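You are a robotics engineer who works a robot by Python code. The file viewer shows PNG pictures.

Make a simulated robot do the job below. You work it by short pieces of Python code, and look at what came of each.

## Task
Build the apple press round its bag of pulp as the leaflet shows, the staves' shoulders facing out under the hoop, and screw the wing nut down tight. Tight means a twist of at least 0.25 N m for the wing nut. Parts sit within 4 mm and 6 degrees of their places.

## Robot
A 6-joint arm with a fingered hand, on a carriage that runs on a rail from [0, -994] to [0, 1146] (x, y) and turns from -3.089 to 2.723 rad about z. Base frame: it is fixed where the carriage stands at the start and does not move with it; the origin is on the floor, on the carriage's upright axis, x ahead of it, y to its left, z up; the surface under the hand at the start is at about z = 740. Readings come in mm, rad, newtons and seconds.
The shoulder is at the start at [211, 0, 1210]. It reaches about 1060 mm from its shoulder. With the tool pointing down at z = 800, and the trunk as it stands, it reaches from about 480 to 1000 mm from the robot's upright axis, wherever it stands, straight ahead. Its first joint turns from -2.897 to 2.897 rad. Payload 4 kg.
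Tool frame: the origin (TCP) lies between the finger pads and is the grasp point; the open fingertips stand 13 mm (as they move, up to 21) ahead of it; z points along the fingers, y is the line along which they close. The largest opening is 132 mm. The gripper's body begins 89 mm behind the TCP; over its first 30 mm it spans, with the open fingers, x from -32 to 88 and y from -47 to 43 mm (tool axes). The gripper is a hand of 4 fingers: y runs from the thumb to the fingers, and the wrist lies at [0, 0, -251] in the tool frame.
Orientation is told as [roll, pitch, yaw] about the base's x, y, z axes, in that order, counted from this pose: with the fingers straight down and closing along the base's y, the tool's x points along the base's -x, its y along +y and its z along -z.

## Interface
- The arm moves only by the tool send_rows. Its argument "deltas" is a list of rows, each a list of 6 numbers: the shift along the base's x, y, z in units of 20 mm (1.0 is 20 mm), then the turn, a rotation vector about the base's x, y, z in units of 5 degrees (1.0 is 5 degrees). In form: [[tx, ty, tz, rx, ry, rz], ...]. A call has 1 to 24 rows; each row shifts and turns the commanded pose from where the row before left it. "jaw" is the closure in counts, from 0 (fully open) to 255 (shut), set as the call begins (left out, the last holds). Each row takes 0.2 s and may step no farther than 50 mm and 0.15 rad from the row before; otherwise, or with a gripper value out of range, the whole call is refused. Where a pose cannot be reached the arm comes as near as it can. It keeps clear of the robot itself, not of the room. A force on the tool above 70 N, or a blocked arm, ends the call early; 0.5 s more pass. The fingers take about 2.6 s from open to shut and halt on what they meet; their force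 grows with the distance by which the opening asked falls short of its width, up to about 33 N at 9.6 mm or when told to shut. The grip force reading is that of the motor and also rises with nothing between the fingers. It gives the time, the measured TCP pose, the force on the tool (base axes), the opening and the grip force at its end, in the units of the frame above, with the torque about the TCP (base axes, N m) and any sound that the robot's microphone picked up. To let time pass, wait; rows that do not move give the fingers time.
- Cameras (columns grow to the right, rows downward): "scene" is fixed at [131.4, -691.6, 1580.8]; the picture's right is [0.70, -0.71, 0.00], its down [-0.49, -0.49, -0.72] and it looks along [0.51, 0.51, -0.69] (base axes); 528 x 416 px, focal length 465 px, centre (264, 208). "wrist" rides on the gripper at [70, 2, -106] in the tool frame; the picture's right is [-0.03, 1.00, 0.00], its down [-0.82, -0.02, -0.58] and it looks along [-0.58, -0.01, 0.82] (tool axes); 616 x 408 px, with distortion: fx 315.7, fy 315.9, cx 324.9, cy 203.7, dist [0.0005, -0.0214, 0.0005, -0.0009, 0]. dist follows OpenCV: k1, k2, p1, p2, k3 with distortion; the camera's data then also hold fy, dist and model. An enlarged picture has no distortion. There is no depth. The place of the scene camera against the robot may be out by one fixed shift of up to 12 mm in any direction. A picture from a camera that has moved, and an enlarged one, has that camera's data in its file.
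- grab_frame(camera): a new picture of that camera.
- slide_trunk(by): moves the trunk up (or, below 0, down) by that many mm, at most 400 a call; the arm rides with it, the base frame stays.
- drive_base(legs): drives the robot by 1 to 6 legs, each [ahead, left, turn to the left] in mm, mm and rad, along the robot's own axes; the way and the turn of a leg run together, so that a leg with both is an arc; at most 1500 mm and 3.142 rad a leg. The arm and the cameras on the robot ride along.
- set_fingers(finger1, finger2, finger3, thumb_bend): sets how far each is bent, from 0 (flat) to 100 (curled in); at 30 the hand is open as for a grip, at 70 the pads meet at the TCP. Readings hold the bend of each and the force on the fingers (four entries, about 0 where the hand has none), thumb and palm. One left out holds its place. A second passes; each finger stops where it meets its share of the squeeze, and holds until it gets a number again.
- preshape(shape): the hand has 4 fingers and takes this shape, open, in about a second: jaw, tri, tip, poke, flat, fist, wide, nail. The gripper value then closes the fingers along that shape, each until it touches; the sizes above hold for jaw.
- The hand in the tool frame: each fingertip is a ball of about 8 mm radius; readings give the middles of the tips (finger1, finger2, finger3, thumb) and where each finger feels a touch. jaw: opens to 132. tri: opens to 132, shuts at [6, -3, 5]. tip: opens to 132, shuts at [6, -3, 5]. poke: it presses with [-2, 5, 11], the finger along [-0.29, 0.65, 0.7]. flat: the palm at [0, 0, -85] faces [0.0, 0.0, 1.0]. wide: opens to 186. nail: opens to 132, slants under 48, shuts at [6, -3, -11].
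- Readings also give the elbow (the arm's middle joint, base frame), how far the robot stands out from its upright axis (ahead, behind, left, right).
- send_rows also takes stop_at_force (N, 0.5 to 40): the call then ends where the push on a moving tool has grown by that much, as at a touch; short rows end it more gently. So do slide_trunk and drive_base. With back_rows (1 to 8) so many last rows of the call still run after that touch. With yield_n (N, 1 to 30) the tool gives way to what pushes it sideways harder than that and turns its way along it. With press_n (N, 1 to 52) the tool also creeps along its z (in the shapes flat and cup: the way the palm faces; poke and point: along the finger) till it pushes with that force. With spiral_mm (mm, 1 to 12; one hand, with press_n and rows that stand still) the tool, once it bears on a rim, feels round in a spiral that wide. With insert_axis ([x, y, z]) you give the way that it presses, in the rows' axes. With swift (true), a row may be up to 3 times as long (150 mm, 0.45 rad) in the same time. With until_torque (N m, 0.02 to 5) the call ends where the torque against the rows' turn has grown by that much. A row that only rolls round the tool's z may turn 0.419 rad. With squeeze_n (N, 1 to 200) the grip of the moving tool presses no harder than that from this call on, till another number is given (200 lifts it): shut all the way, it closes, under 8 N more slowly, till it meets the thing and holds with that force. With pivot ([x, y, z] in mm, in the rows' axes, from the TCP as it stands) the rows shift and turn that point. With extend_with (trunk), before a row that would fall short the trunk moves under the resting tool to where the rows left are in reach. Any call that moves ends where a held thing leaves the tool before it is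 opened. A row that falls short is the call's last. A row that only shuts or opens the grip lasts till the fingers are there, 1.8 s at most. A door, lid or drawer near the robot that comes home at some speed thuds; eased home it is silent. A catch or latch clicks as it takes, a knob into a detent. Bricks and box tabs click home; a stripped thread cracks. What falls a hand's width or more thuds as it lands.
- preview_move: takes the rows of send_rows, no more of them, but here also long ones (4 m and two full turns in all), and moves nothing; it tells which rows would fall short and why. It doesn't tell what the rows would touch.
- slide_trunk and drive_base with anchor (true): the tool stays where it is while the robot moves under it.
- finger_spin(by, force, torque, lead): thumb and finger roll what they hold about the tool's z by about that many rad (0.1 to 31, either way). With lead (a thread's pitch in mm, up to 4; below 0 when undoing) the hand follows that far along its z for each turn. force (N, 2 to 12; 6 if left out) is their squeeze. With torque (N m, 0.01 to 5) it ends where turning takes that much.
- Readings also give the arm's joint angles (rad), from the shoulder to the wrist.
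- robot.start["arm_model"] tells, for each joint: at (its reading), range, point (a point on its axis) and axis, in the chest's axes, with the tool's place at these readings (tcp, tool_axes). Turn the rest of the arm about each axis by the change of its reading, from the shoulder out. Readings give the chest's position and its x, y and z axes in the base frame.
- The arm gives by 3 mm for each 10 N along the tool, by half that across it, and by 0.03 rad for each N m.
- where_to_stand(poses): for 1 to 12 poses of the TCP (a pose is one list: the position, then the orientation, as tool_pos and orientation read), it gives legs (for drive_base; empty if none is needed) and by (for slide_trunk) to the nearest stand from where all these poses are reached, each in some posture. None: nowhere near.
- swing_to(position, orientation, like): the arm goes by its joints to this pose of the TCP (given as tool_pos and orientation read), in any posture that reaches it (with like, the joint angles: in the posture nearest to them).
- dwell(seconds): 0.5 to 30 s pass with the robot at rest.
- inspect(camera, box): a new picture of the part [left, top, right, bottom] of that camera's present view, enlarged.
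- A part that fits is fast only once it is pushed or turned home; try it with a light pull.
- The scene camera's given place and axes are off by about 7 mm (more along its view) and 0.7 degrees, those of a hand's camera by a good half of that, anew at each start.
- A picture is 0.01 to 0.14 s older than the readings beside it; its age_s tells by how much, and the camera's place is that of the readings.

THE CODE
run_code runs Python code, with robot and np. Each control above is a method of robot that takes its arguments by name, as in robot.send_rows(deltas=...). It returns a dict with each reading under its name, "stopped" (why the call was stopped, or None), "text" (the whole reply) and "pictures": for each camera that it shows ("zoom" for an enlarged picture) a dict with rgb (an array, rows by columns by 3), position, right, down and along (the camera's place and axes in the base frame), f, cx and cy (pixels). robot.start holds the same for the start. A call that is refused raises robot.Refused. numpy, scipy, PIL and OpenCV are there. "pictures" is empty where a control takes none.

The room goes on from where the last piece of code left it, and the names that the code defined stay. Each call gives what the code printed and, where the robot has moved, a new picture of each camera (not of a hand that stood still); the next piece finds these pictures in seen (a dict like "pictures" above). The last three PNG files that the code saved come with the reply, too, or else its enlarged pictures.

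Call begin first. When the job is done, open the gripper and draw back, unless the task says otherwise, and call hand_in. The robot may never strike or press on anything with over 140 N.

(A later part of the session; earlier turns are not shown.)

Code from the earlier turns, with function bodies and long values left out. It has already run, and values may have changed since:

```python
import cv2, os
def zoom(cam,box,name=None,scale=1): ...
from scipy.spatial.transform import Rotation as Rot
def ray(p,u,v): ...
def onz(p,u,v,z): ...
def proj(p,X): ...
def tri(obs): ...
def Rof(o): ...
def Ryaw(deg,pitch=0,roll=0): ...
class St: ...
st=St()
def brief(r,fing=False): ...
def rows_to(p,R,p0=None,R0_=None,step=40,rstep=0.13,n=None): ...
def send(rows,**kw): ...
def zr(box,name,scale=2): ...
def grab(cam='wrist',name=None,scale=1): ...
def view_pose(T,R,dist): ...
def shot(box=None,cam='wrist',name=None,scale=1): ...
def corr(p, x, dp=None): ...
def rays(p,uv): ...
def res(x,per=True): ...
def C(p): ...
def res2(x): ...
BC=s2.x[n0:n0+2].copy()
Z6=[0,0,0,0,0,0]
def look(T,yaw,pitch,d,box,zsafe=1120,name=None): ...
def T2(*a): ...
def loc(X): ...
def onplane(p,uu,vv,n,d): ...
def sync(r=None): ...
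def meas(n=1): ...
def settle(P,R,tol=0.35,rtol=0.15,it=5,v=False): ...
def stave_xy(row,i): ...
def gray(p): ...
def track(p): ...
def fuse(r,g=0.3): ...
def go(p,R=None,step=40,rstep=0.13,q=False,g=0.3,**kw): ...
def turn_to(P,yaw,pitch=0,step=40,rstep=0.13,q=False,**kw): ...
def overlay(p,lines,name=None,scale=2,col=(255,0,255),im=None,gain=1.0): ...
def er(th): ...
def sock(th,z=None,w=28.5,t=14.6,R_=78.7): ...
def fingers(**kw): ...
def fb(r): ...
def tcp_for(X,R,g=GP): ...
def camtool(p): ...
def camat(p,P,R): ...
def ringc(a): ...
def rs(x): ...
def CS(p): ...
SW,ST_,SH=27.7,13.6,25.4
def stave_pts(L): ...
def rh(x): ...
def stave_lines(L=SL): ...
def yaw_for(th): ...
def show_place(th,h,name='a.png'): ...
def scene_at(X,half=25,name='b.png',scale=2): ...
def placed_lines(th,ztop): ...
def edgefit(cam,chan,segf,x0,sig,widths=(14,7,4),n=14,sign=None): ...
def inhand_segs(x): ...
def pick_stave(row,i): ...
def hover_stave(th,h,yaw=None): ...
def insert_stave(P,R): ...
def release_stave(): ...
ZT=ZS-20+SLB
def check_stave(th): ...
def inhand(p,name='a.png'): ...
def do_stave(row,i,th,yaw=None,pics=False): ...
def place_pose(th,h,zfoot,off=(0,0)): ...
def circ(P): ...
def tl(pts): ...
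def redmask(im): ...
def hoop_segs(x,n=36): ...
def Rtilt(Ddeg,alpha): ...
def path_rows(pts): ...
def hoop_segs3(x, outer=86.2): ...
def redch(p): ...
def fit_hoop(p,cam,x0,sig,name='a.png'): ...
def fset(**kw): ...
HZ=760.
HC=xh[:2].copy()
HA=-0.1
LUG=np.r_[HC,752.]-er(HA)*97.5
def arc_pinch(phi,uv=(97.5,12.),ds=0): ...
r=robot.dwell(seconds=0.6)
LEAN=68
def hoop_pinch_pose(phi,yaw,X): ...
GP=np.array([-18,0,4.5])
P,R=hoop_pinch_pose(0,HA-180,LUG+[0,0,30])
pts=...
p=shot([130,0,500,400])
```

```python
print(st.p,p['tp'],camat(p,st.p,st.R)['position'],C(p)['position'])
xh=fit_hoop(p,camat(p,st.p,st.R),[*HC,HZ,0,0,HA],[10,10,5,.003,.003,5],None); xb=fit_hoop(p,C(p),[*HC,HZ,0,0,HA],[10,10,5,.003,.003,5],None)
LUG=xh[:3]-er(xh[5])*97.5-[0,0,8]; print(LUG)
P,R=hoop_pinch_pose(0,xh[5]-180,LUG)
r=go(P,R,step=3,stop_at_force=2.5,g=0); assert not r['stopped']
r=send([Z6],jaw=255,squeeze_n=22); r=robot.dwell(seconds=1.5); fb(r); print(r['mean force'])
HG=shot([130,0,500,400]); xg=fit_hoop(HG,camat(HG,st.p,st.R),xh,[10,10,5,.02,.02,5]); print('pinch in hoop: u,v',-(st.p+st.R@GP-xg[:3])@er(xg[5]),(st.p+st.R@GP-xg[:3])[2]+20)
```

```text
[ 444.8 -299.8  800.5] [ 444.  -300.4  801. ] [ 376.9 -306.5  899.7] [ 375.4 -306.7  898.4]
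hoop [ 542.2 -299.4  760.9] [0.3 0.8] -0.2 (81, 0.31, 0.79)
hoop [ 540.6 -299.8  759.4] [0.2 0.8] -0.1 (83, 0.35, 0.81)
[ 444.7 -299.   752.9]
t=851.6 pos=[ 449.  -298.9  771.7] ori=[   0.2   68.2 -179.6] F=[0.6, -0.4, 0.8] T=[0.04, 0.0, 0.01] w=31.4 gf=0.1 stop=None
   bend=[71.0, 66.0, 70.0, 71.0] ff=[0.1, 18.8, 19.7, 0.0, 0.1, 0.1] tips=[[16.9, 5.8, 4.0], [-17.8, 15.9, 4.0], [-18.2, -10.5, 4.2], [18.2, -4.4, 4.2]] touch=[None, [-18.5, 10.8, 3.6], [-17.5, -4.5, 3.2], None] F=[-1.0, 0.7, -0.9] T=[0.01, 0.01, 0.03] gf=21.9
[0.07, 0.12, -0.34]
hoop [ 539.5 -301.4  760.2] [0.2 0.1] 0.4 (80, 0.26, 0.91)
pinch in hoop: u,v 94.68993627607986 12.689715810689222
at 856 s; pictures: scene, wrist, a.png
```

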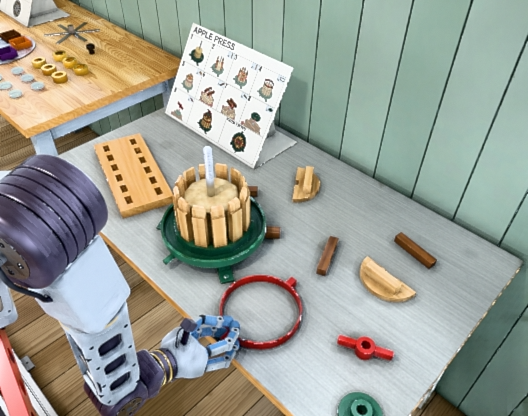

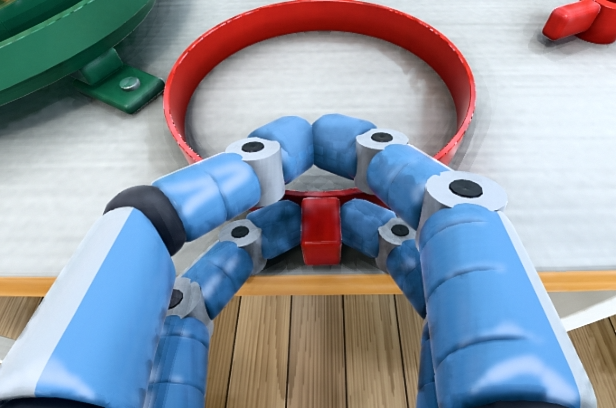

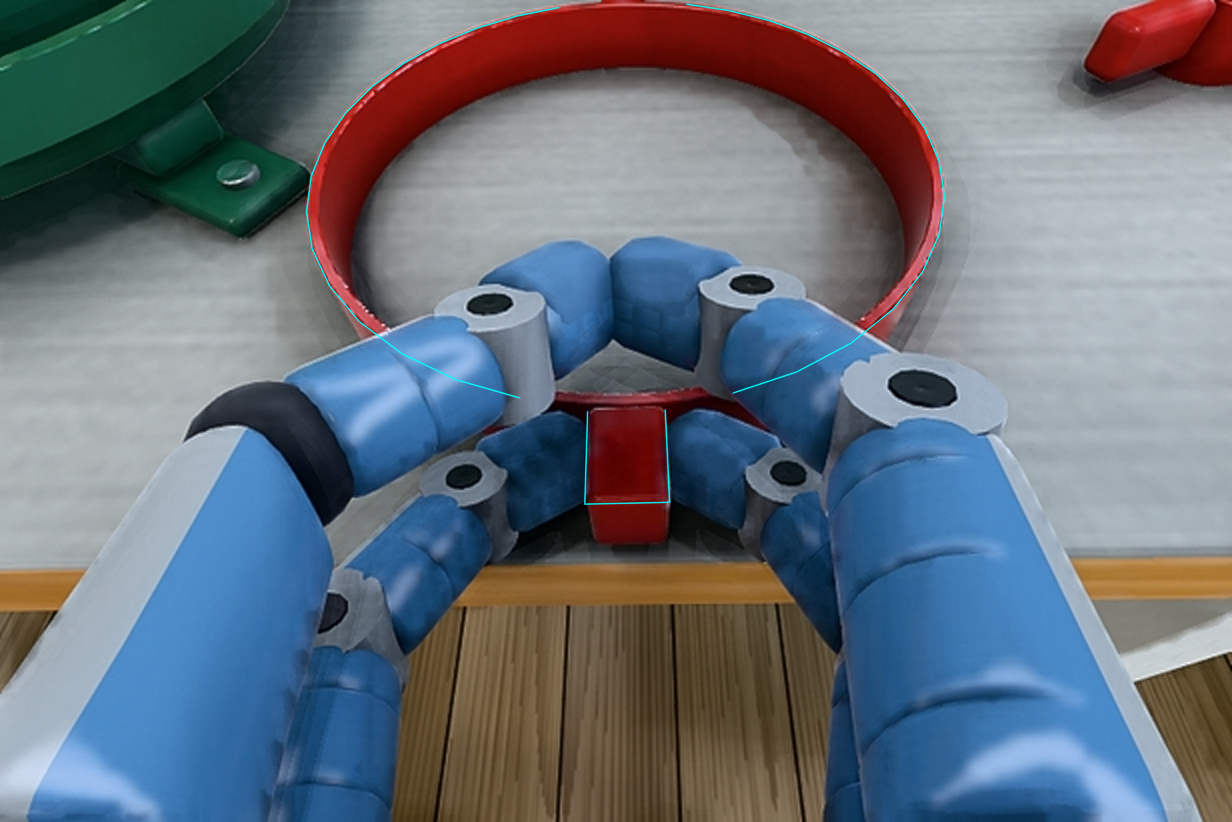

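```python
PG,RG=st.p.copy(),st.R.copy(); X0=PG+RG@GP; YW=xh[5]-180; st.yaw=YW
def follow(poses,**kw):
    rows=[];pa,Ra=st.p,st.R
    for P,R in poses: rows+=rows_to(P,R,pa,Ra,step=45,rstep=0.14); pa,Ra=np.array(P,float),R
    r=send(rows,**kw); st.Rd=poses[-1][1]; brief(r); return r
def raise_pt(f):
    a=np.radians(f); return np.array([X0[0]+35*f/89,X0[1]-14*min(1,f/30),X0[2]-12.7+203*np.sin(a)+12.7*np.cos(a)])
def hoop_inhand(name='a.png',x0=None):
    p=shot([130,0,500,400]); x=fit_hoop(p,camat(p,PG,RG),xg if x0 is None else x0,[10,10,10,.1,.1,5],name)
    Rh=Rot.from_rotvec([x[3],x[4],0]).as_matrix()@Rot.from_euler('z',x[5],degrees=True).as_matrix()
    l=Rh.T@(X0-x[:3]); print('  pinch u,t,v',np.round([-l[0],l[1],l[2]+20],1)); return x
r=follow([hoop_pinch_pose(f,YW,raise_pt(f)) for f in np.arange(1.5,45.1,1.5)])
r=robot.dwell(seconds=1); fb(r); print(r['mean force']); x_=hoop_inhand()
```

```text
t=862.4 pos=[ 479.1 -313.3  904.3] ori=[ -0.3  23.  179.6] F=[0.1, -0.3, -3.0] T=[-0.03, -0.05, -0.03] w=3.1 gf=22.1 stop=None
   bend=[71.0, 66.0, 70.0, 71.0] ff=[0.1, 18.9, 19.1, 0.0, 0.1, 0.0] tips=[[16.9, 5.8, 4.0], [-17.8, 15.9, 4.0], [-18.2, -10.5, 4.2], [18.2, -4.4, 4.2]] touch=[None, [-18.3, 11.2, 4.4], [-18.8, -5.0, 3.4], None] F=[0.4, -1.3, -1.6] T=[-0.01, -0.06, -0.01] gf=22.4
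[0.1, -0.08, -2.13]
hoop [ 539.8 -300.7  760.4] [ 0.1 -0.5] 0.9 (79, 0.26, 0.92)
  pinch u,t,v [95.   3.3 13.3]
at 864 s; pictures: scene, wrist, a.png
```

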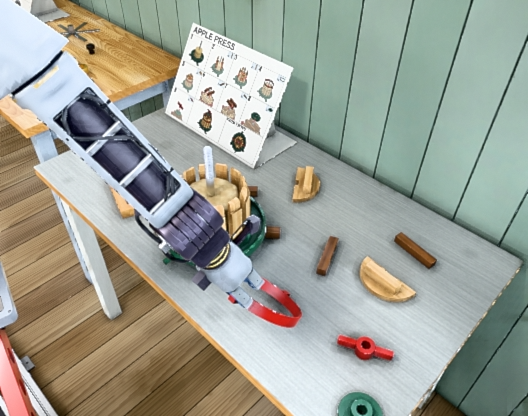

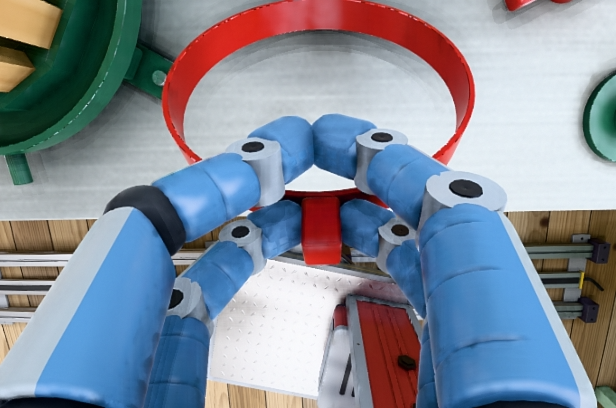

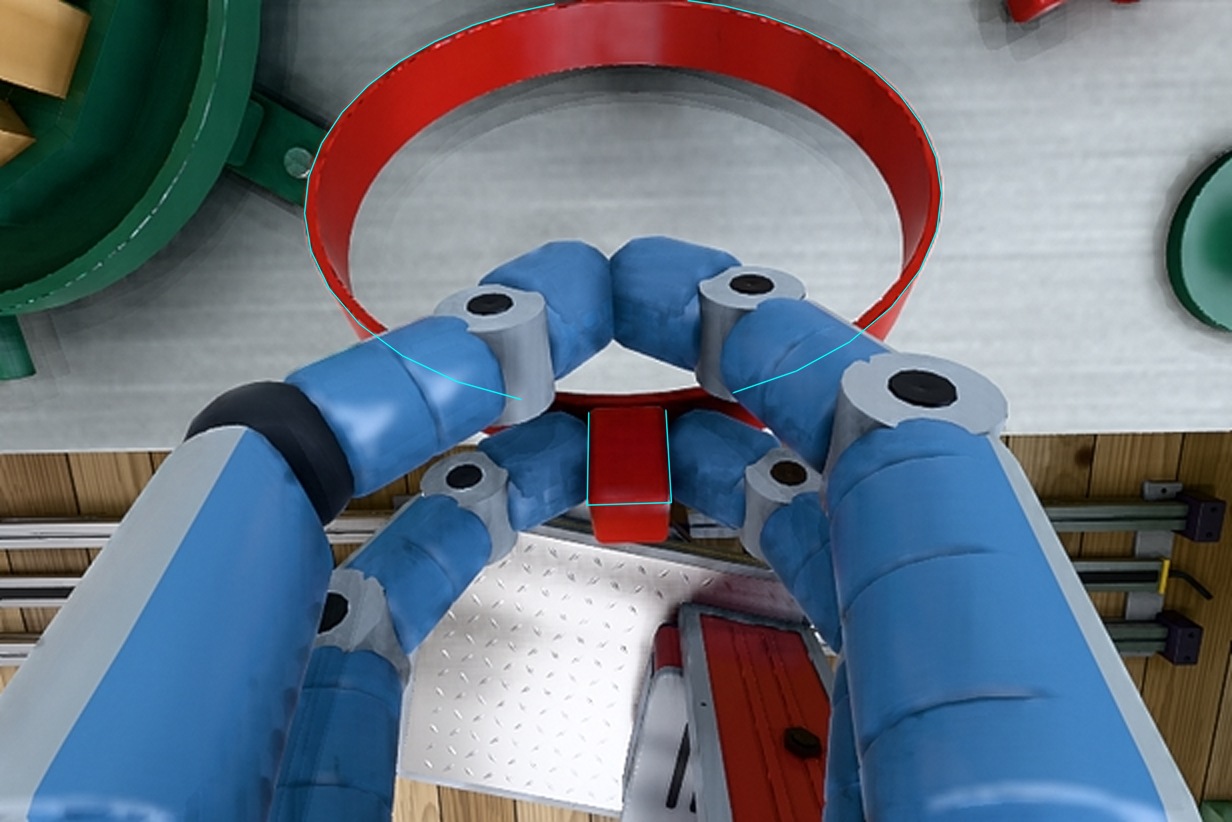

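```python
r=follow([hoop_pinch_pose(f,YW,raise_pt(f)) for f in np.arange(46.5,88.6,1.5)])
go(st.p+[0,0,10],step=2,g=0)
for i in range(2):
    r=robot.dwell(seconds=3); fb(r); print(r['mean force']); x_=hoop_inhand()
os.remove('a.png')
scene_at([480,-315,860],75,'b.png');
```

```text
t=870.8 pos=[ 497.3 -313.3  941.1] ori=[ -0.1 -20.6 179.6] F=[-0.4, 1.0, -1.1] T=[-0.02, -0.03, -0.01] w=3.1 gf=21.9 stop=None
t=872.0 pos=[ 498.5 -313.8  950. ] ori=[ -0.2 -20.6 179.6] F=[-0.4, -0.5, -2.9] T=[0.05, -0.07, 0.02] w=3.0 gf=21.8 stop=None
   bend=[71.0, 66.0, 70.0, 71.0] ff=[0.1, 18.8, 18.9, 0.0, 0.0, 0.0] tips=[[16.9, 5.8, 4.0], [-17.8, 15.9, 4.0], [-18.2, -10.5, 4.2], [18.2, -4.4, 4.2]] touch=[None, [-17.3, 11.2, 3.9], [-17.7, -4.3, 3.7], None] F=[0.5, -0.5, -3.5] T=[-0.03, -0.1, 0.01] gf=21.9
[0.18, 0.0, -3.74]
hoop [ 540.2 -301.1  760.3] [ 0.3 -0.2] 0.7 (81, 0.22, 0.95)
  pinch u,t,v [95.5  3.3 12.9]
   bend=[71.0, 66.0, 70.0, 71.0] ff=[0.0, 18.8, 18.8, 0.1, 0.0, 0.0] tips=[[16.9, 5.8, 4.0], [-17.8, 15.9, 4.0], [-18.2, -10.5, 4.2], [18.2, -4.4, 4.2]] touch=[None, [-18.1, 11.1, 3.3], [-17.6, -4.7, 4.1], None] F=[0.0, 0.2, -3.0] T=[-0.03, -0.07, 0.01] gf=22.0
[-0.11, -0.2, -3.74]
hoop [ 540.2 -301.1  760.2] [ 0.3 -0.2] 0.7 (81, 0.22, 0.95)
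  pinch u,t,v [95.4  3.3 12.9]
at 879 s; pictures: scene, wrist, b.png
```

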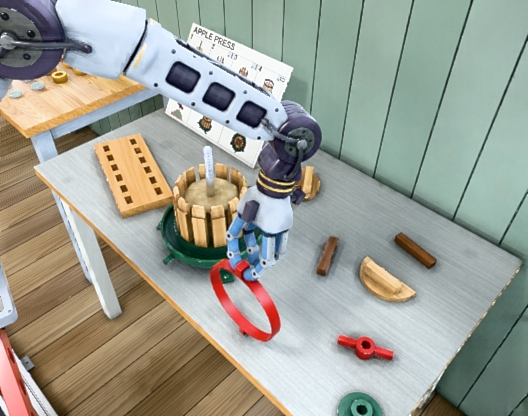

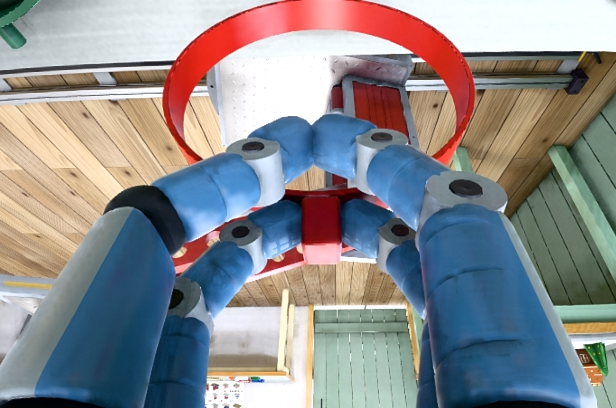

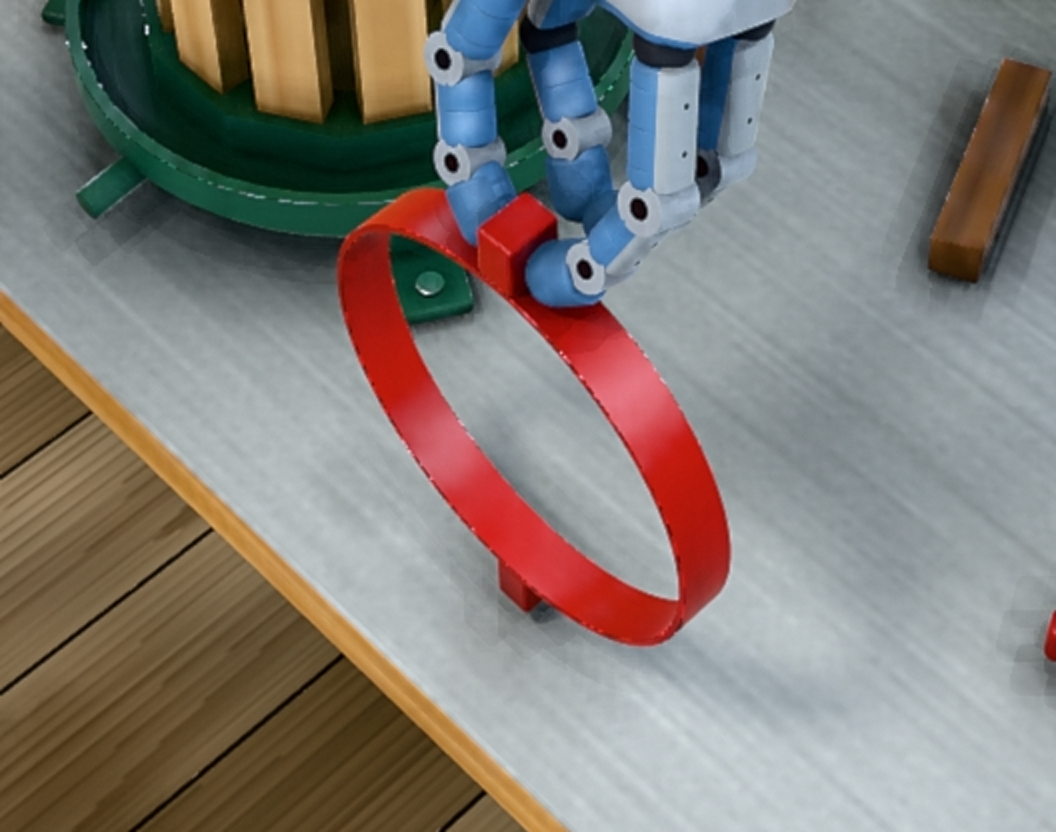

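```python
def smooth(pts,v=14,w=2.2):
    # pts: list of (X,yaw); eased rows
    out=[]
    for (Xa,ya),(Xb,yb) in zip(pts[:-1],pts[1:]):
        Xa,Xb=np.array(Xa,float),np.array(Xb,float)
        n=int(np.ceil(1.5*max(np.linalg.norm(Xb-Xa)/v,abs(yb-ya)/w)))
        for k in range(1,n+1):
            t=k/n; t=3*t*t-2*t**3; out.append((Xa+(Xb-Xa)*t,ya+(yb-ya)*t))
    return out
Xn=st.p+st.R@GP
for a,b in [((Xn,YW),([468,-315,1075],YW)),(([468,-315,1075],YW),([468,-80,1075],YW)),(([468,-80,1075],YW),([468,140,1075],YW)),(([468,140,1075],YW),([530,160,1075],-135)),(([530,160,1075],-135),([617,110,1075],-90))]:
    r=follow([hoop_pinch_pose(88.5,y,X) for X,y in smooth([a,b],v=16,w=3)]); assert not r['stopped']; fuse(r)
st.yaw=-90
x_=hoop_inhand(); fb(st.last)
```

```text
t=881.9 pos=[ 487.1 -316.  1072.2] ori=[ -0.2 -20.6 179.6] F=[1.1, 0.8, -4.2] T=[0.0, -0.07, -0.04] w=3.0 gf=22.2 stop=None
t=886.9 pos=[ 486.4  -78.3 1072.3] ori=[ -0.2 -20.4 179.6] F=[-0.2, -0.1, -3.8] T=[0.02, -0.06, 0.01] w=3.0 gf=21.9 stop=None
t=891.6 pos=[ 488.1  139.4 1071.4] ori=[ -0.2 -20.4 179.6] F=[0.2, 0.0, -3.5] T=[-0.01, -0.06, -0.02] w=3.0 gf=21.9 stop=None
t=896.4 pos=[ 544.1  172.1 1073.2] ori=[  -0.1  -20.4 -135. ] F=[-0.3, -0.1, -3.8] T=[0.07, -0.03, -0.02] w=3.0 gf=21.6 stop=None
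t=901.4 pos=[ 618.1  128.3 1072.9] ori=[  0.1 -20.2 -90.2] F=[-1.4, -1.0, -4.1] T=[0.07, 0.04, 0.01] w=3.0 gf=22.3 stop=None
hoop [ 540.7 -301.8  760.3] [ 0.1 -0.4] 0.2 (78, 0.25, 0.92)
  pinch u,t,v [96.   3.1 13.2]
   bend=[71.0, 66.0, 70.0, 71.0] ff=[0.0, 18.9, 18.8, 0.1, 0.1, 0.0] tips=[[16.9, 5.8, 4.0], [-17.8, 15.9, 4.0], [-18.2, -10.5, 4.2], [18.2, -4.4, 4.2]] touch=[None, [-17.2, 11.0, 4.1], [-17.9, -4.9, 3.2], None] F=[-0.2, -0.6, -3.8] T=[0.09, 0.0, 0.0] gf=21.8
at 902 s; pictures: scene, wrist, a.png
```

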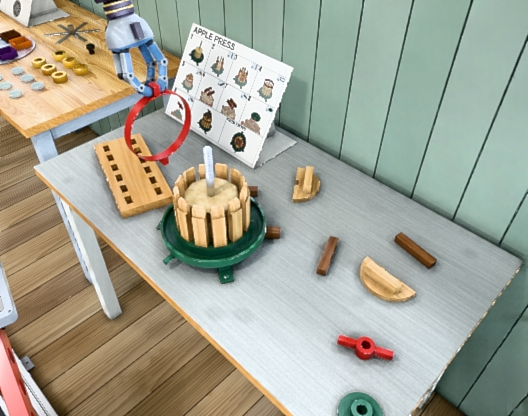

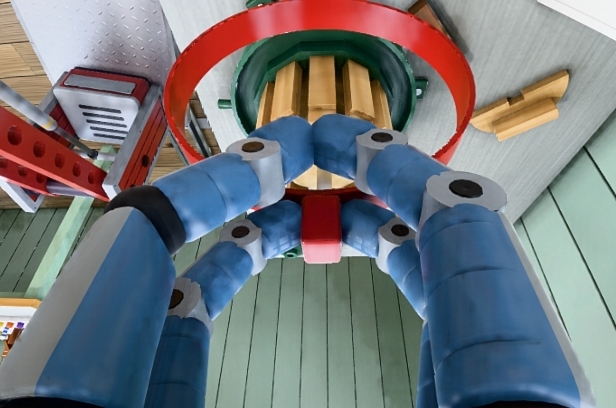

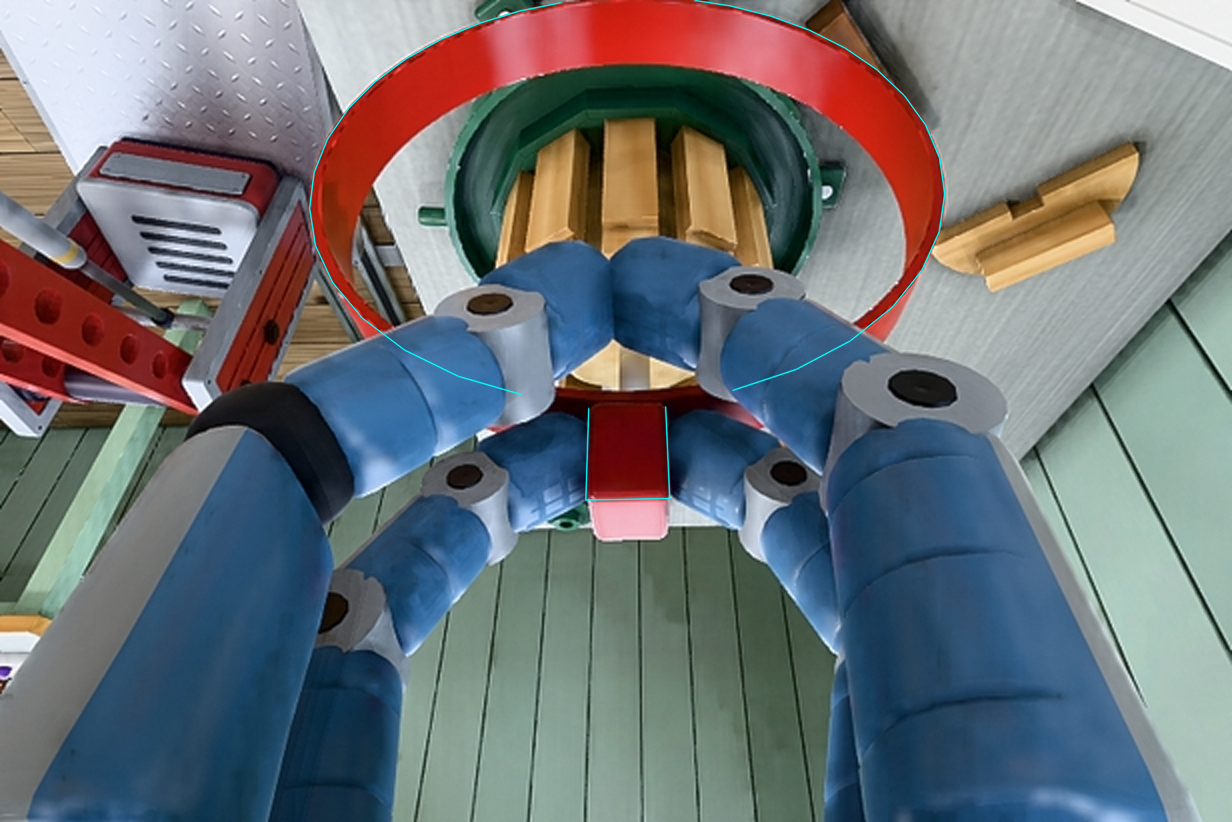

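```python
def hoop_rel(x):
    Rh=Rot.from_rotvec([x[3],x[4],0]).as_matrix()@Rot.from_euler('z',x[5],degrees=True).as_matrix()
    return RG.T@Rh, RG.T@(x[:3]-PG)
Rht,cht=hoop_rel(x_); ZSH=ZT-SH
def fold_pose(phi,out=0,up=0):
    f=np.radians(phi); ex=np.array([0,np.cos(f),-np.sin(f)]); ez=np.array([0,np.sin(f),np.cos(f)]); Rw=np.stack([ex,np.cross(ez,ex),ez],1)
    q=min(10,2.9/np.cos(f)); Q=np.array([BC[0],BC[1]+86-q*np.cos(f)+out,ZSH+q*np.sin(f)+up])
    R=Rw@Rht.T; return Q-R@(cht+Rht@np.array([83,0,-20])),R
def hoop_world_lines():
    L=[np.array([r_*er(a)+[0,0,z] for a in range(0,361,10)]) for r_,z in [(86,0),(83,-20)]]
    return [st.p+(cht+l@Rht.T)@st.R.T for l in L]
P,R=fold_pose(88,out=6); print(P)
P0=st.p.copy(); n=14
r=follow([(P0+(P-P0)*(3*t*t-2*t**3),R) for t in np.arange(1,n+1)/n]); fuse(r)
p=scene_at([617,20,940],55,None); overlay(CS(p),hoop_world_lines(),'b.png',col=(0,255,255));
```

```text
[ 614.    53.3 1071.4]
t=905.7 pos=[ 612.9   55.1 1072.3] ori=[  0.5 -20.4 -89.8] F=[0.9, 0.1, -4.0] T=[0.06, 0.03, -0.04] w=2.9 gf=21.9 stop=None
at 906 s; pictures: scene, wrist, b.png
```

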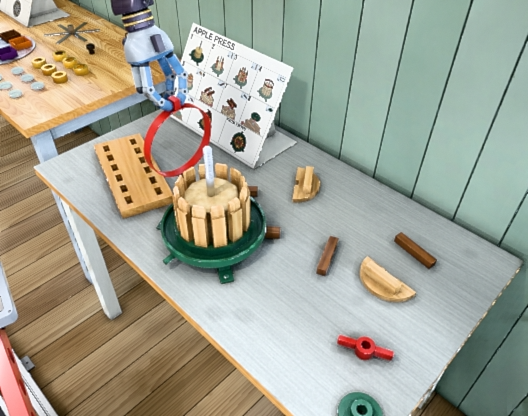

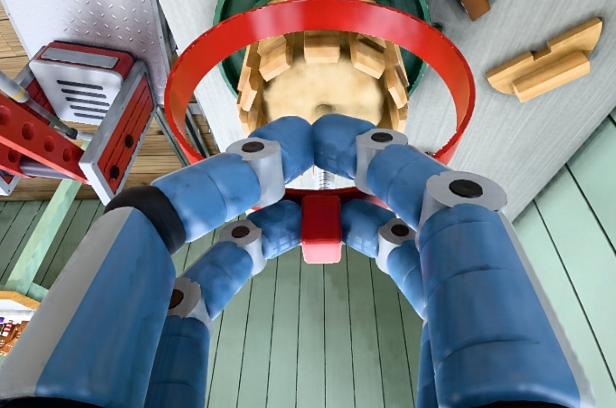

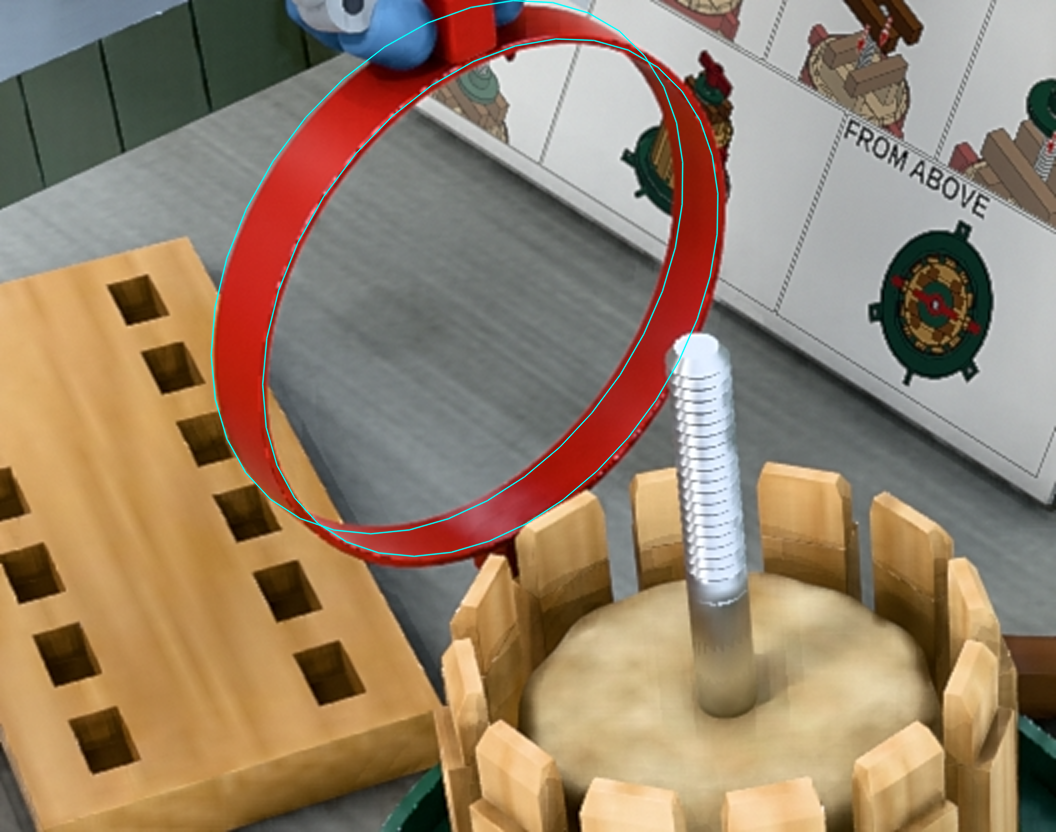

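```python
r=follow([fold_pose(88,out=o) for o in (4,2,0.5)]+[fold_pose(f) for f in np.arange(87,54.9,-1.5)])
r=robot.dwell(seconds=0.8); fb(r); print(r['mean force'])
x2=hoop_inhand(x0=x_)
p=scene_at([617,-10,930],55,None); overlay(CS(p),hoop_world_lines(),'b.png',col=(0,255,255));
```

```text
t=911.9 pos=[ 614.3  -54.1 1052.5] ori=[  0.3  11.8 -89.7] F=[-0.1, 0.8, -2.8] T=[0.02, -0.01, -0.01] w=2.7 gf=22.3 stop=None
   bend=[71.0, 66.0, 70.0, 71.0] ff=[0.1, 18.8, 18.9, 0.0, 0.0, 0.0] tips=[[16.9, 5.8, 4.0], [-17.8, 15.9, 4.0], [-18.2, -10.5, 4.2], [18.2, -4.4, 4.2]] touch=[None, [-17.7, 10.3, 3.7], [-18.4, -5.1, 3.5], None] F=[-0.9, 0.2, -3.4] T=[0.04, 0.01, 0.0] gf=21.9
[-0.12, 0.82, -2.69]
hoop [ 541.6 -301.4  759.4] [-0.2  0.6] 0.5 (82, 0.29, 0.82)
  pinch u,t,v [96.8  3.3 12.4]
at 913 s; pictures: scene, wrist, a.png, b.png
```

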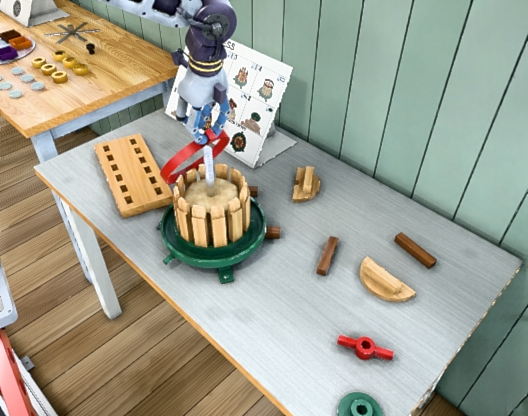

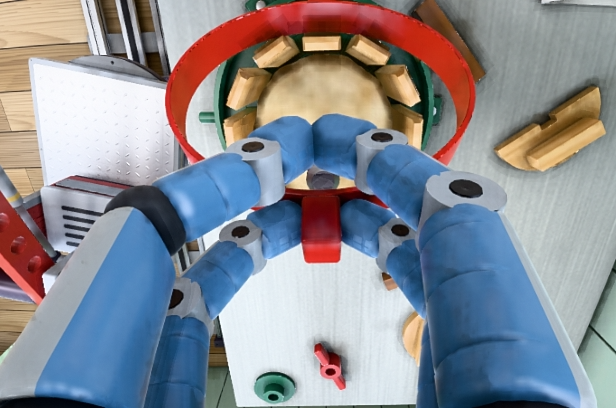

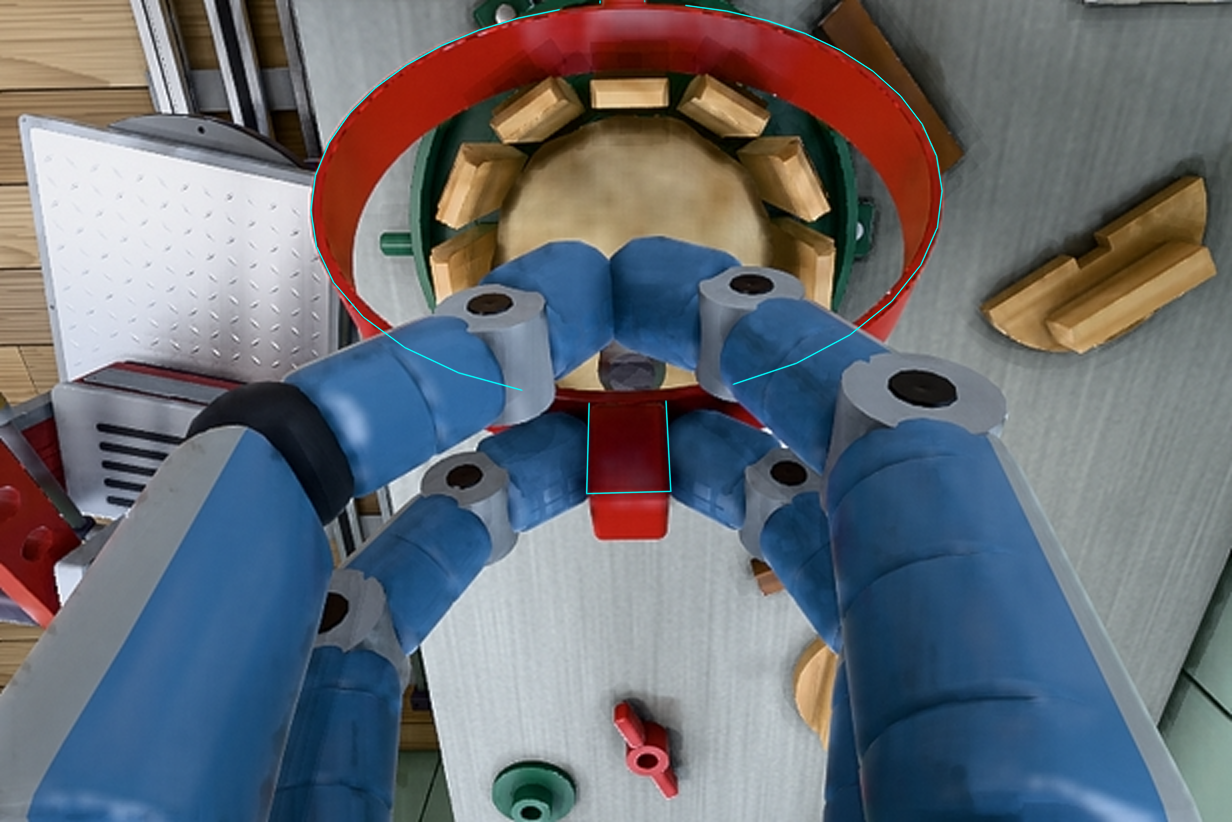

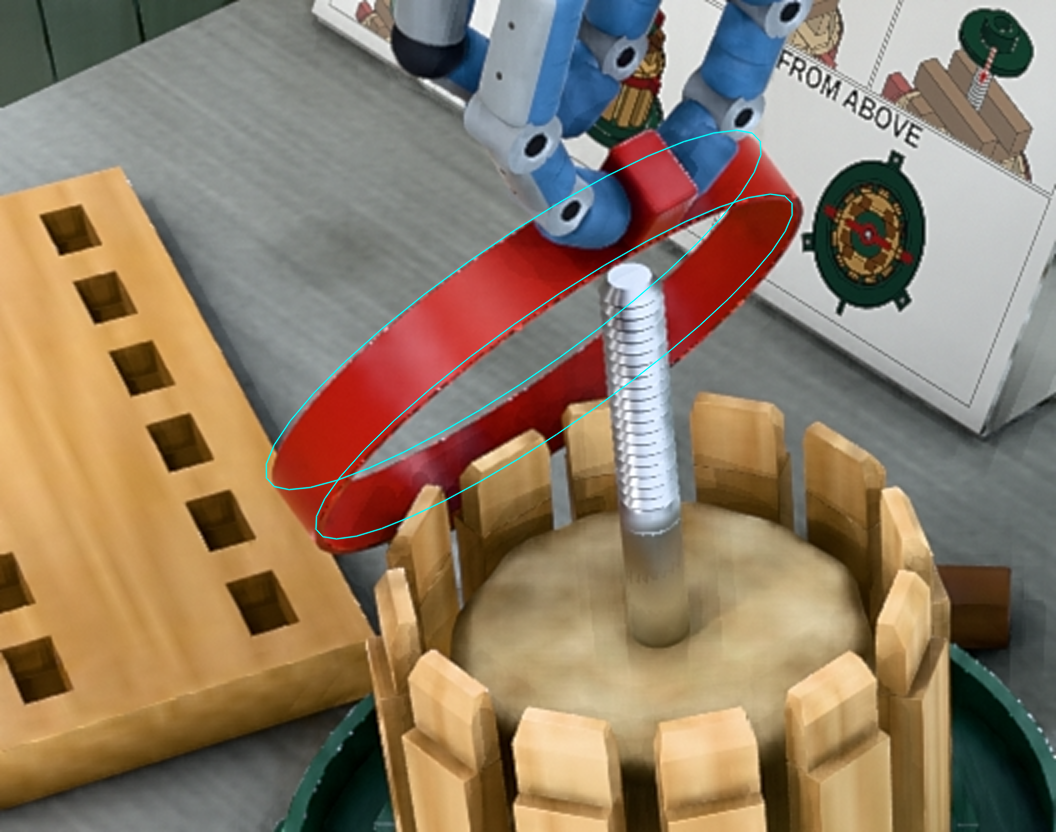

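```python
Rht,cht=hoop_rel(x2)
r=follow([fold_pose(f) for f in np.arange(54,19.9,-1)],stop_at_force=6)
r=robot.dwell(seconds=0.8); fb(r); print(r['mean force'])
x2=hoop_inhand(x0=x2)
p=scene_at([617,-64,920],55,None); overlay(CS(p),hoop_world_lines(),'b.png',col=(0,255,255));
```

```text
t=921.1 pos=[ 614.4 -137.1  975.4] ori=[  0.1  48.5 -90.5] F=[0.4, 0.3, -1.7] T=[0.02, 0.02, -0.02] w=3.2 gf=22.1 stop=None
   bend=[71.0, 66.0, 70.0, 71.0] ff=[0.1, 19.0, 19.1, 0.0, 0.0, 0.1] tips=[[16.9, 5.8, 4.0], [-17.8, 15.9, 4.0], [-18.2, -10.5, 4.2], [18.2, -4.4, 4.2]] touch=[None, [-17.3, 11.6, 4.3], [-18.9, -5.4, 4.0], None] F=[-0.2, 0.1, -2.0] T=[0.04, -0.01, 0.02] gf=22.0
[-0.04, -0.13, -1.7]
hoop [ 543.  -300.1  757.8] [-0.4  1.4] 1.2 (80, 0.57, 0.65)
  pinch u,t,v [98.   3.2 12.7]
at 922 s; pictures: scene, wrist, a.png, b.png
```

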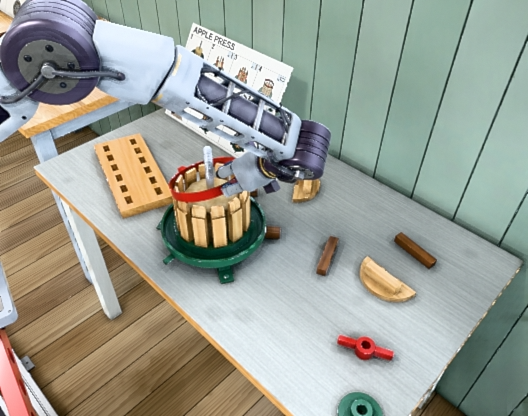

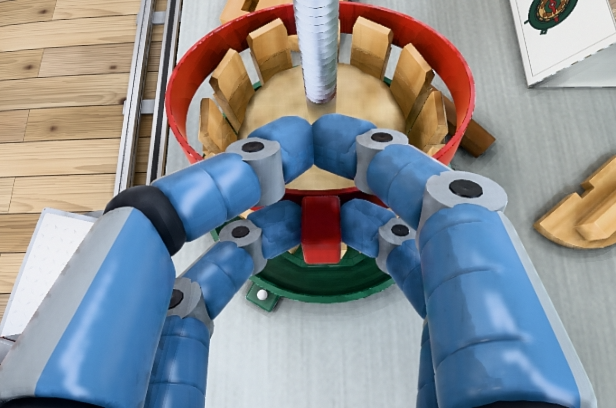

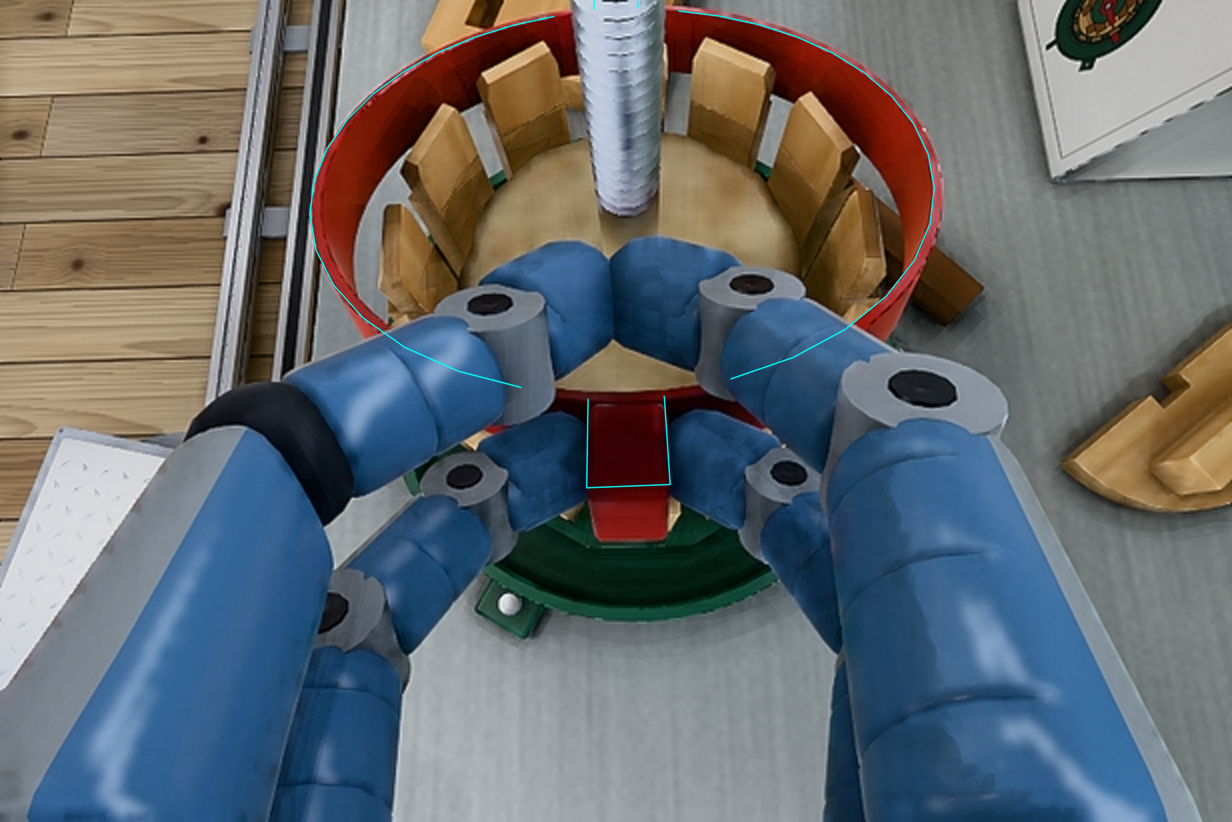

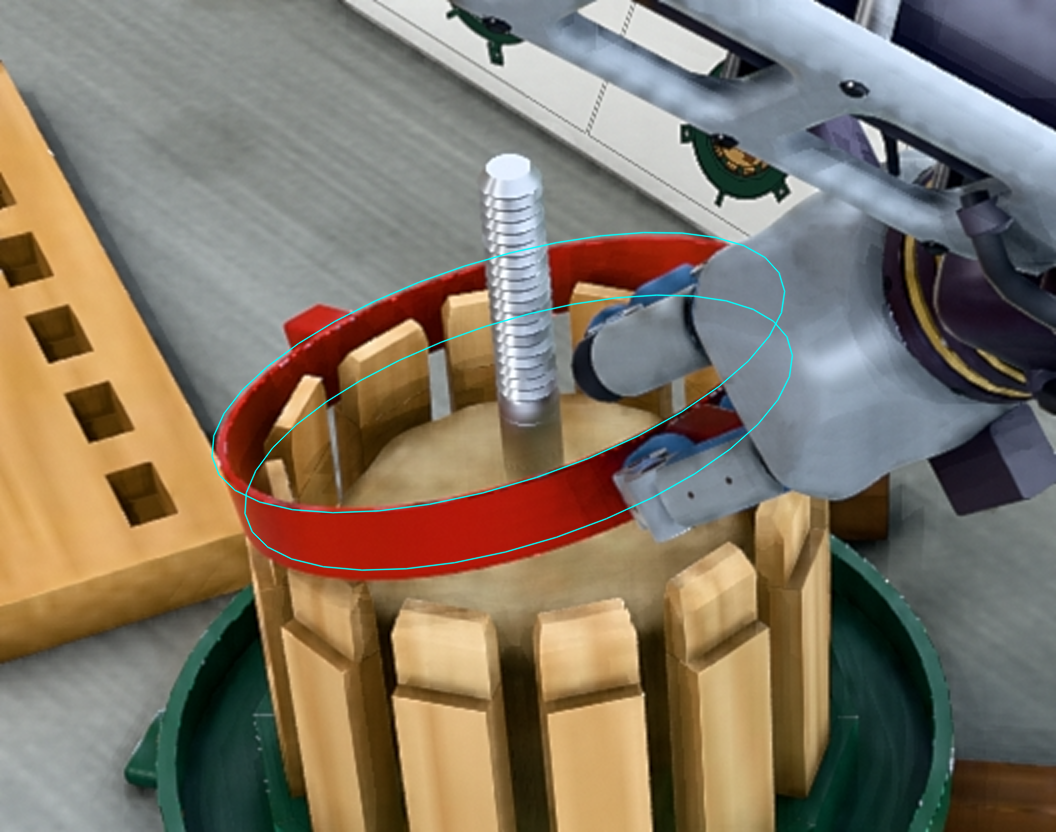

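```python
x2b=x2.copy(); x2b[1]=-301.0; x2b[5]=0.6; x2b[3]=-0.003; x2b[0]-=0.4
Rht,cht=hoop_rel(x2b)
r=follow([fold_pose(f) for f in np.arange(19,7.9,-0.75)],stop_at_force=4)
r=robot.dwell(seconds=0.8); fb(r); print(r['mean force'])
p=scene_at([617,-80,905],40,'b.png');
```

```text
t=925.8 pos=[ 614.7 -152.6  941.3] ori=[ -0.6  60.8 -91.3] F=[-0.6, 0.4, -2.3] T=[0.03, 0.0, 0.03] w=3.2 gf=21.7 stop=None
   bend=[71.0, 66.0, 70.0, 71.0] ff=[0.0, 19.0, 19.1, 0.0, 0.0, 0.0] tips=[[16.9, 5.8, 4.0], [-17.8, 15.9, 4.0], [-18.2, -10.5, 4.2], [18.2, -4.4, 4.2]] touch=[None, [-17.2, 11.0, 4.4], [-19.0, -5.3, 4.4], None] F=[0.3, 0.1, -2.5] T=[0.0, 0.02, -0.03] gf=22.1
[-0.16, 0.21, -1.62]
at 927 s; pictures: scene, wrist, b.png
```

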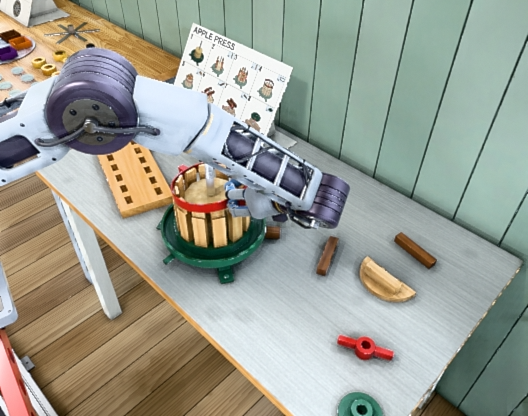

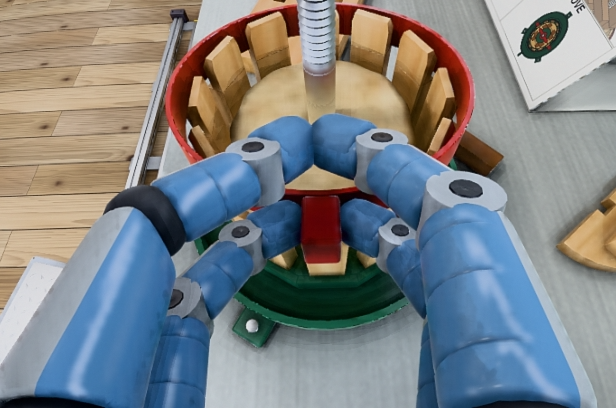

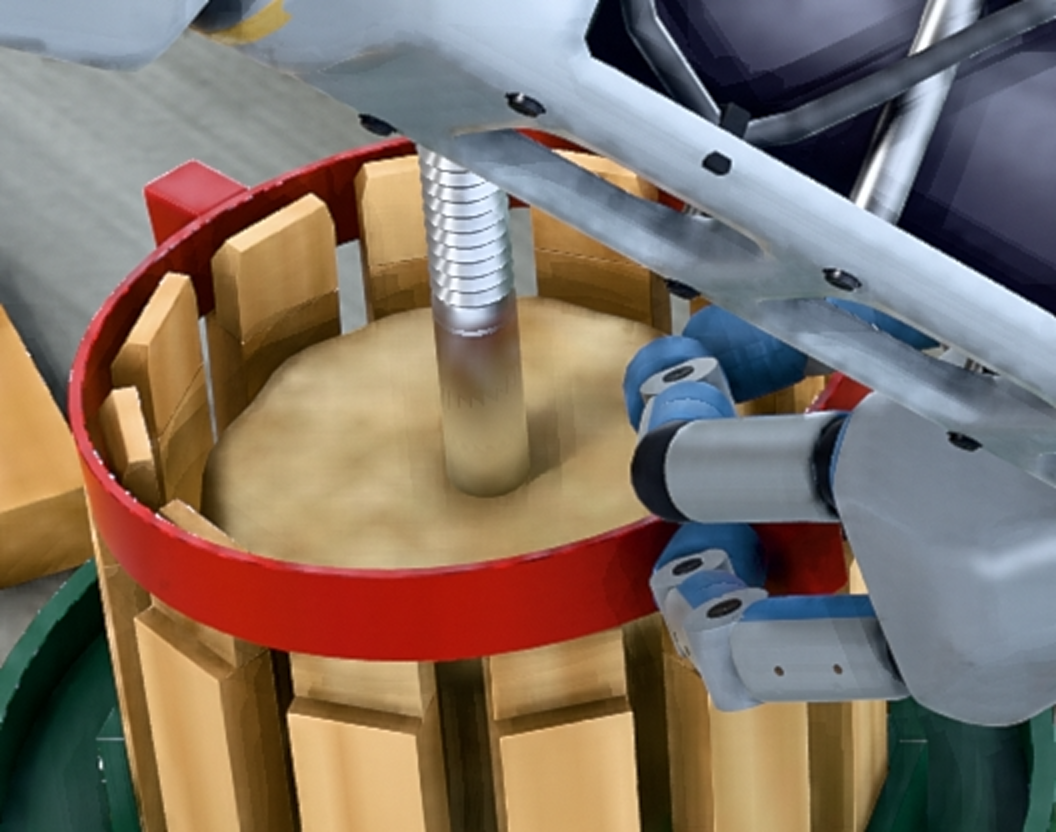

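```python
r=follow([fold_pose(f) for f in np.arange(7.5,-0.1,-0.5)],stop_at_force=4)
r=robot.dwell(seconds=0.8); fb(r); print(r['mean force'])
if r['mean force'][2]<-0.8:
    r=go(st.p-[0,0,3],step=1,stop_at_force=2.5,g=0); r=robot.dwell(seconds=0.8); print(r['mean force'])
p=scene_at([617,-80,905],40,'b.png');
```

```text
t=930.2 pos=[ 613.7 -160.6  916.4] ori=[ -0.2  69.1 -90.6] F=[-1.1, 0.8, 3.1] T=[0.02, 0.01, -0.03] w=3.2 gf=21.7 stop=None
   bend=[71.0, 66.0, 70.0, 71.0] ff=[0.0, 19.0, 19.6, 0.1, 0.1, 0.0] tips=[[16.9, 5.8, 4.0], [-17.8, 15.9, 4.0], [-18.2, -10.5, 4.2], [18.2, -4.4, 4.2]] touch=[None, [-18.2, 11.6, 3.7], [-17.8, -5.2, 3.7], None] F=[1.2, 0.4, 1.8] T=[0.02, -0.02, -0.02] gf=21.8
[-0.52, 0.44, 2.47]
at 931 s; pictures: scene, wrist, b.png
```

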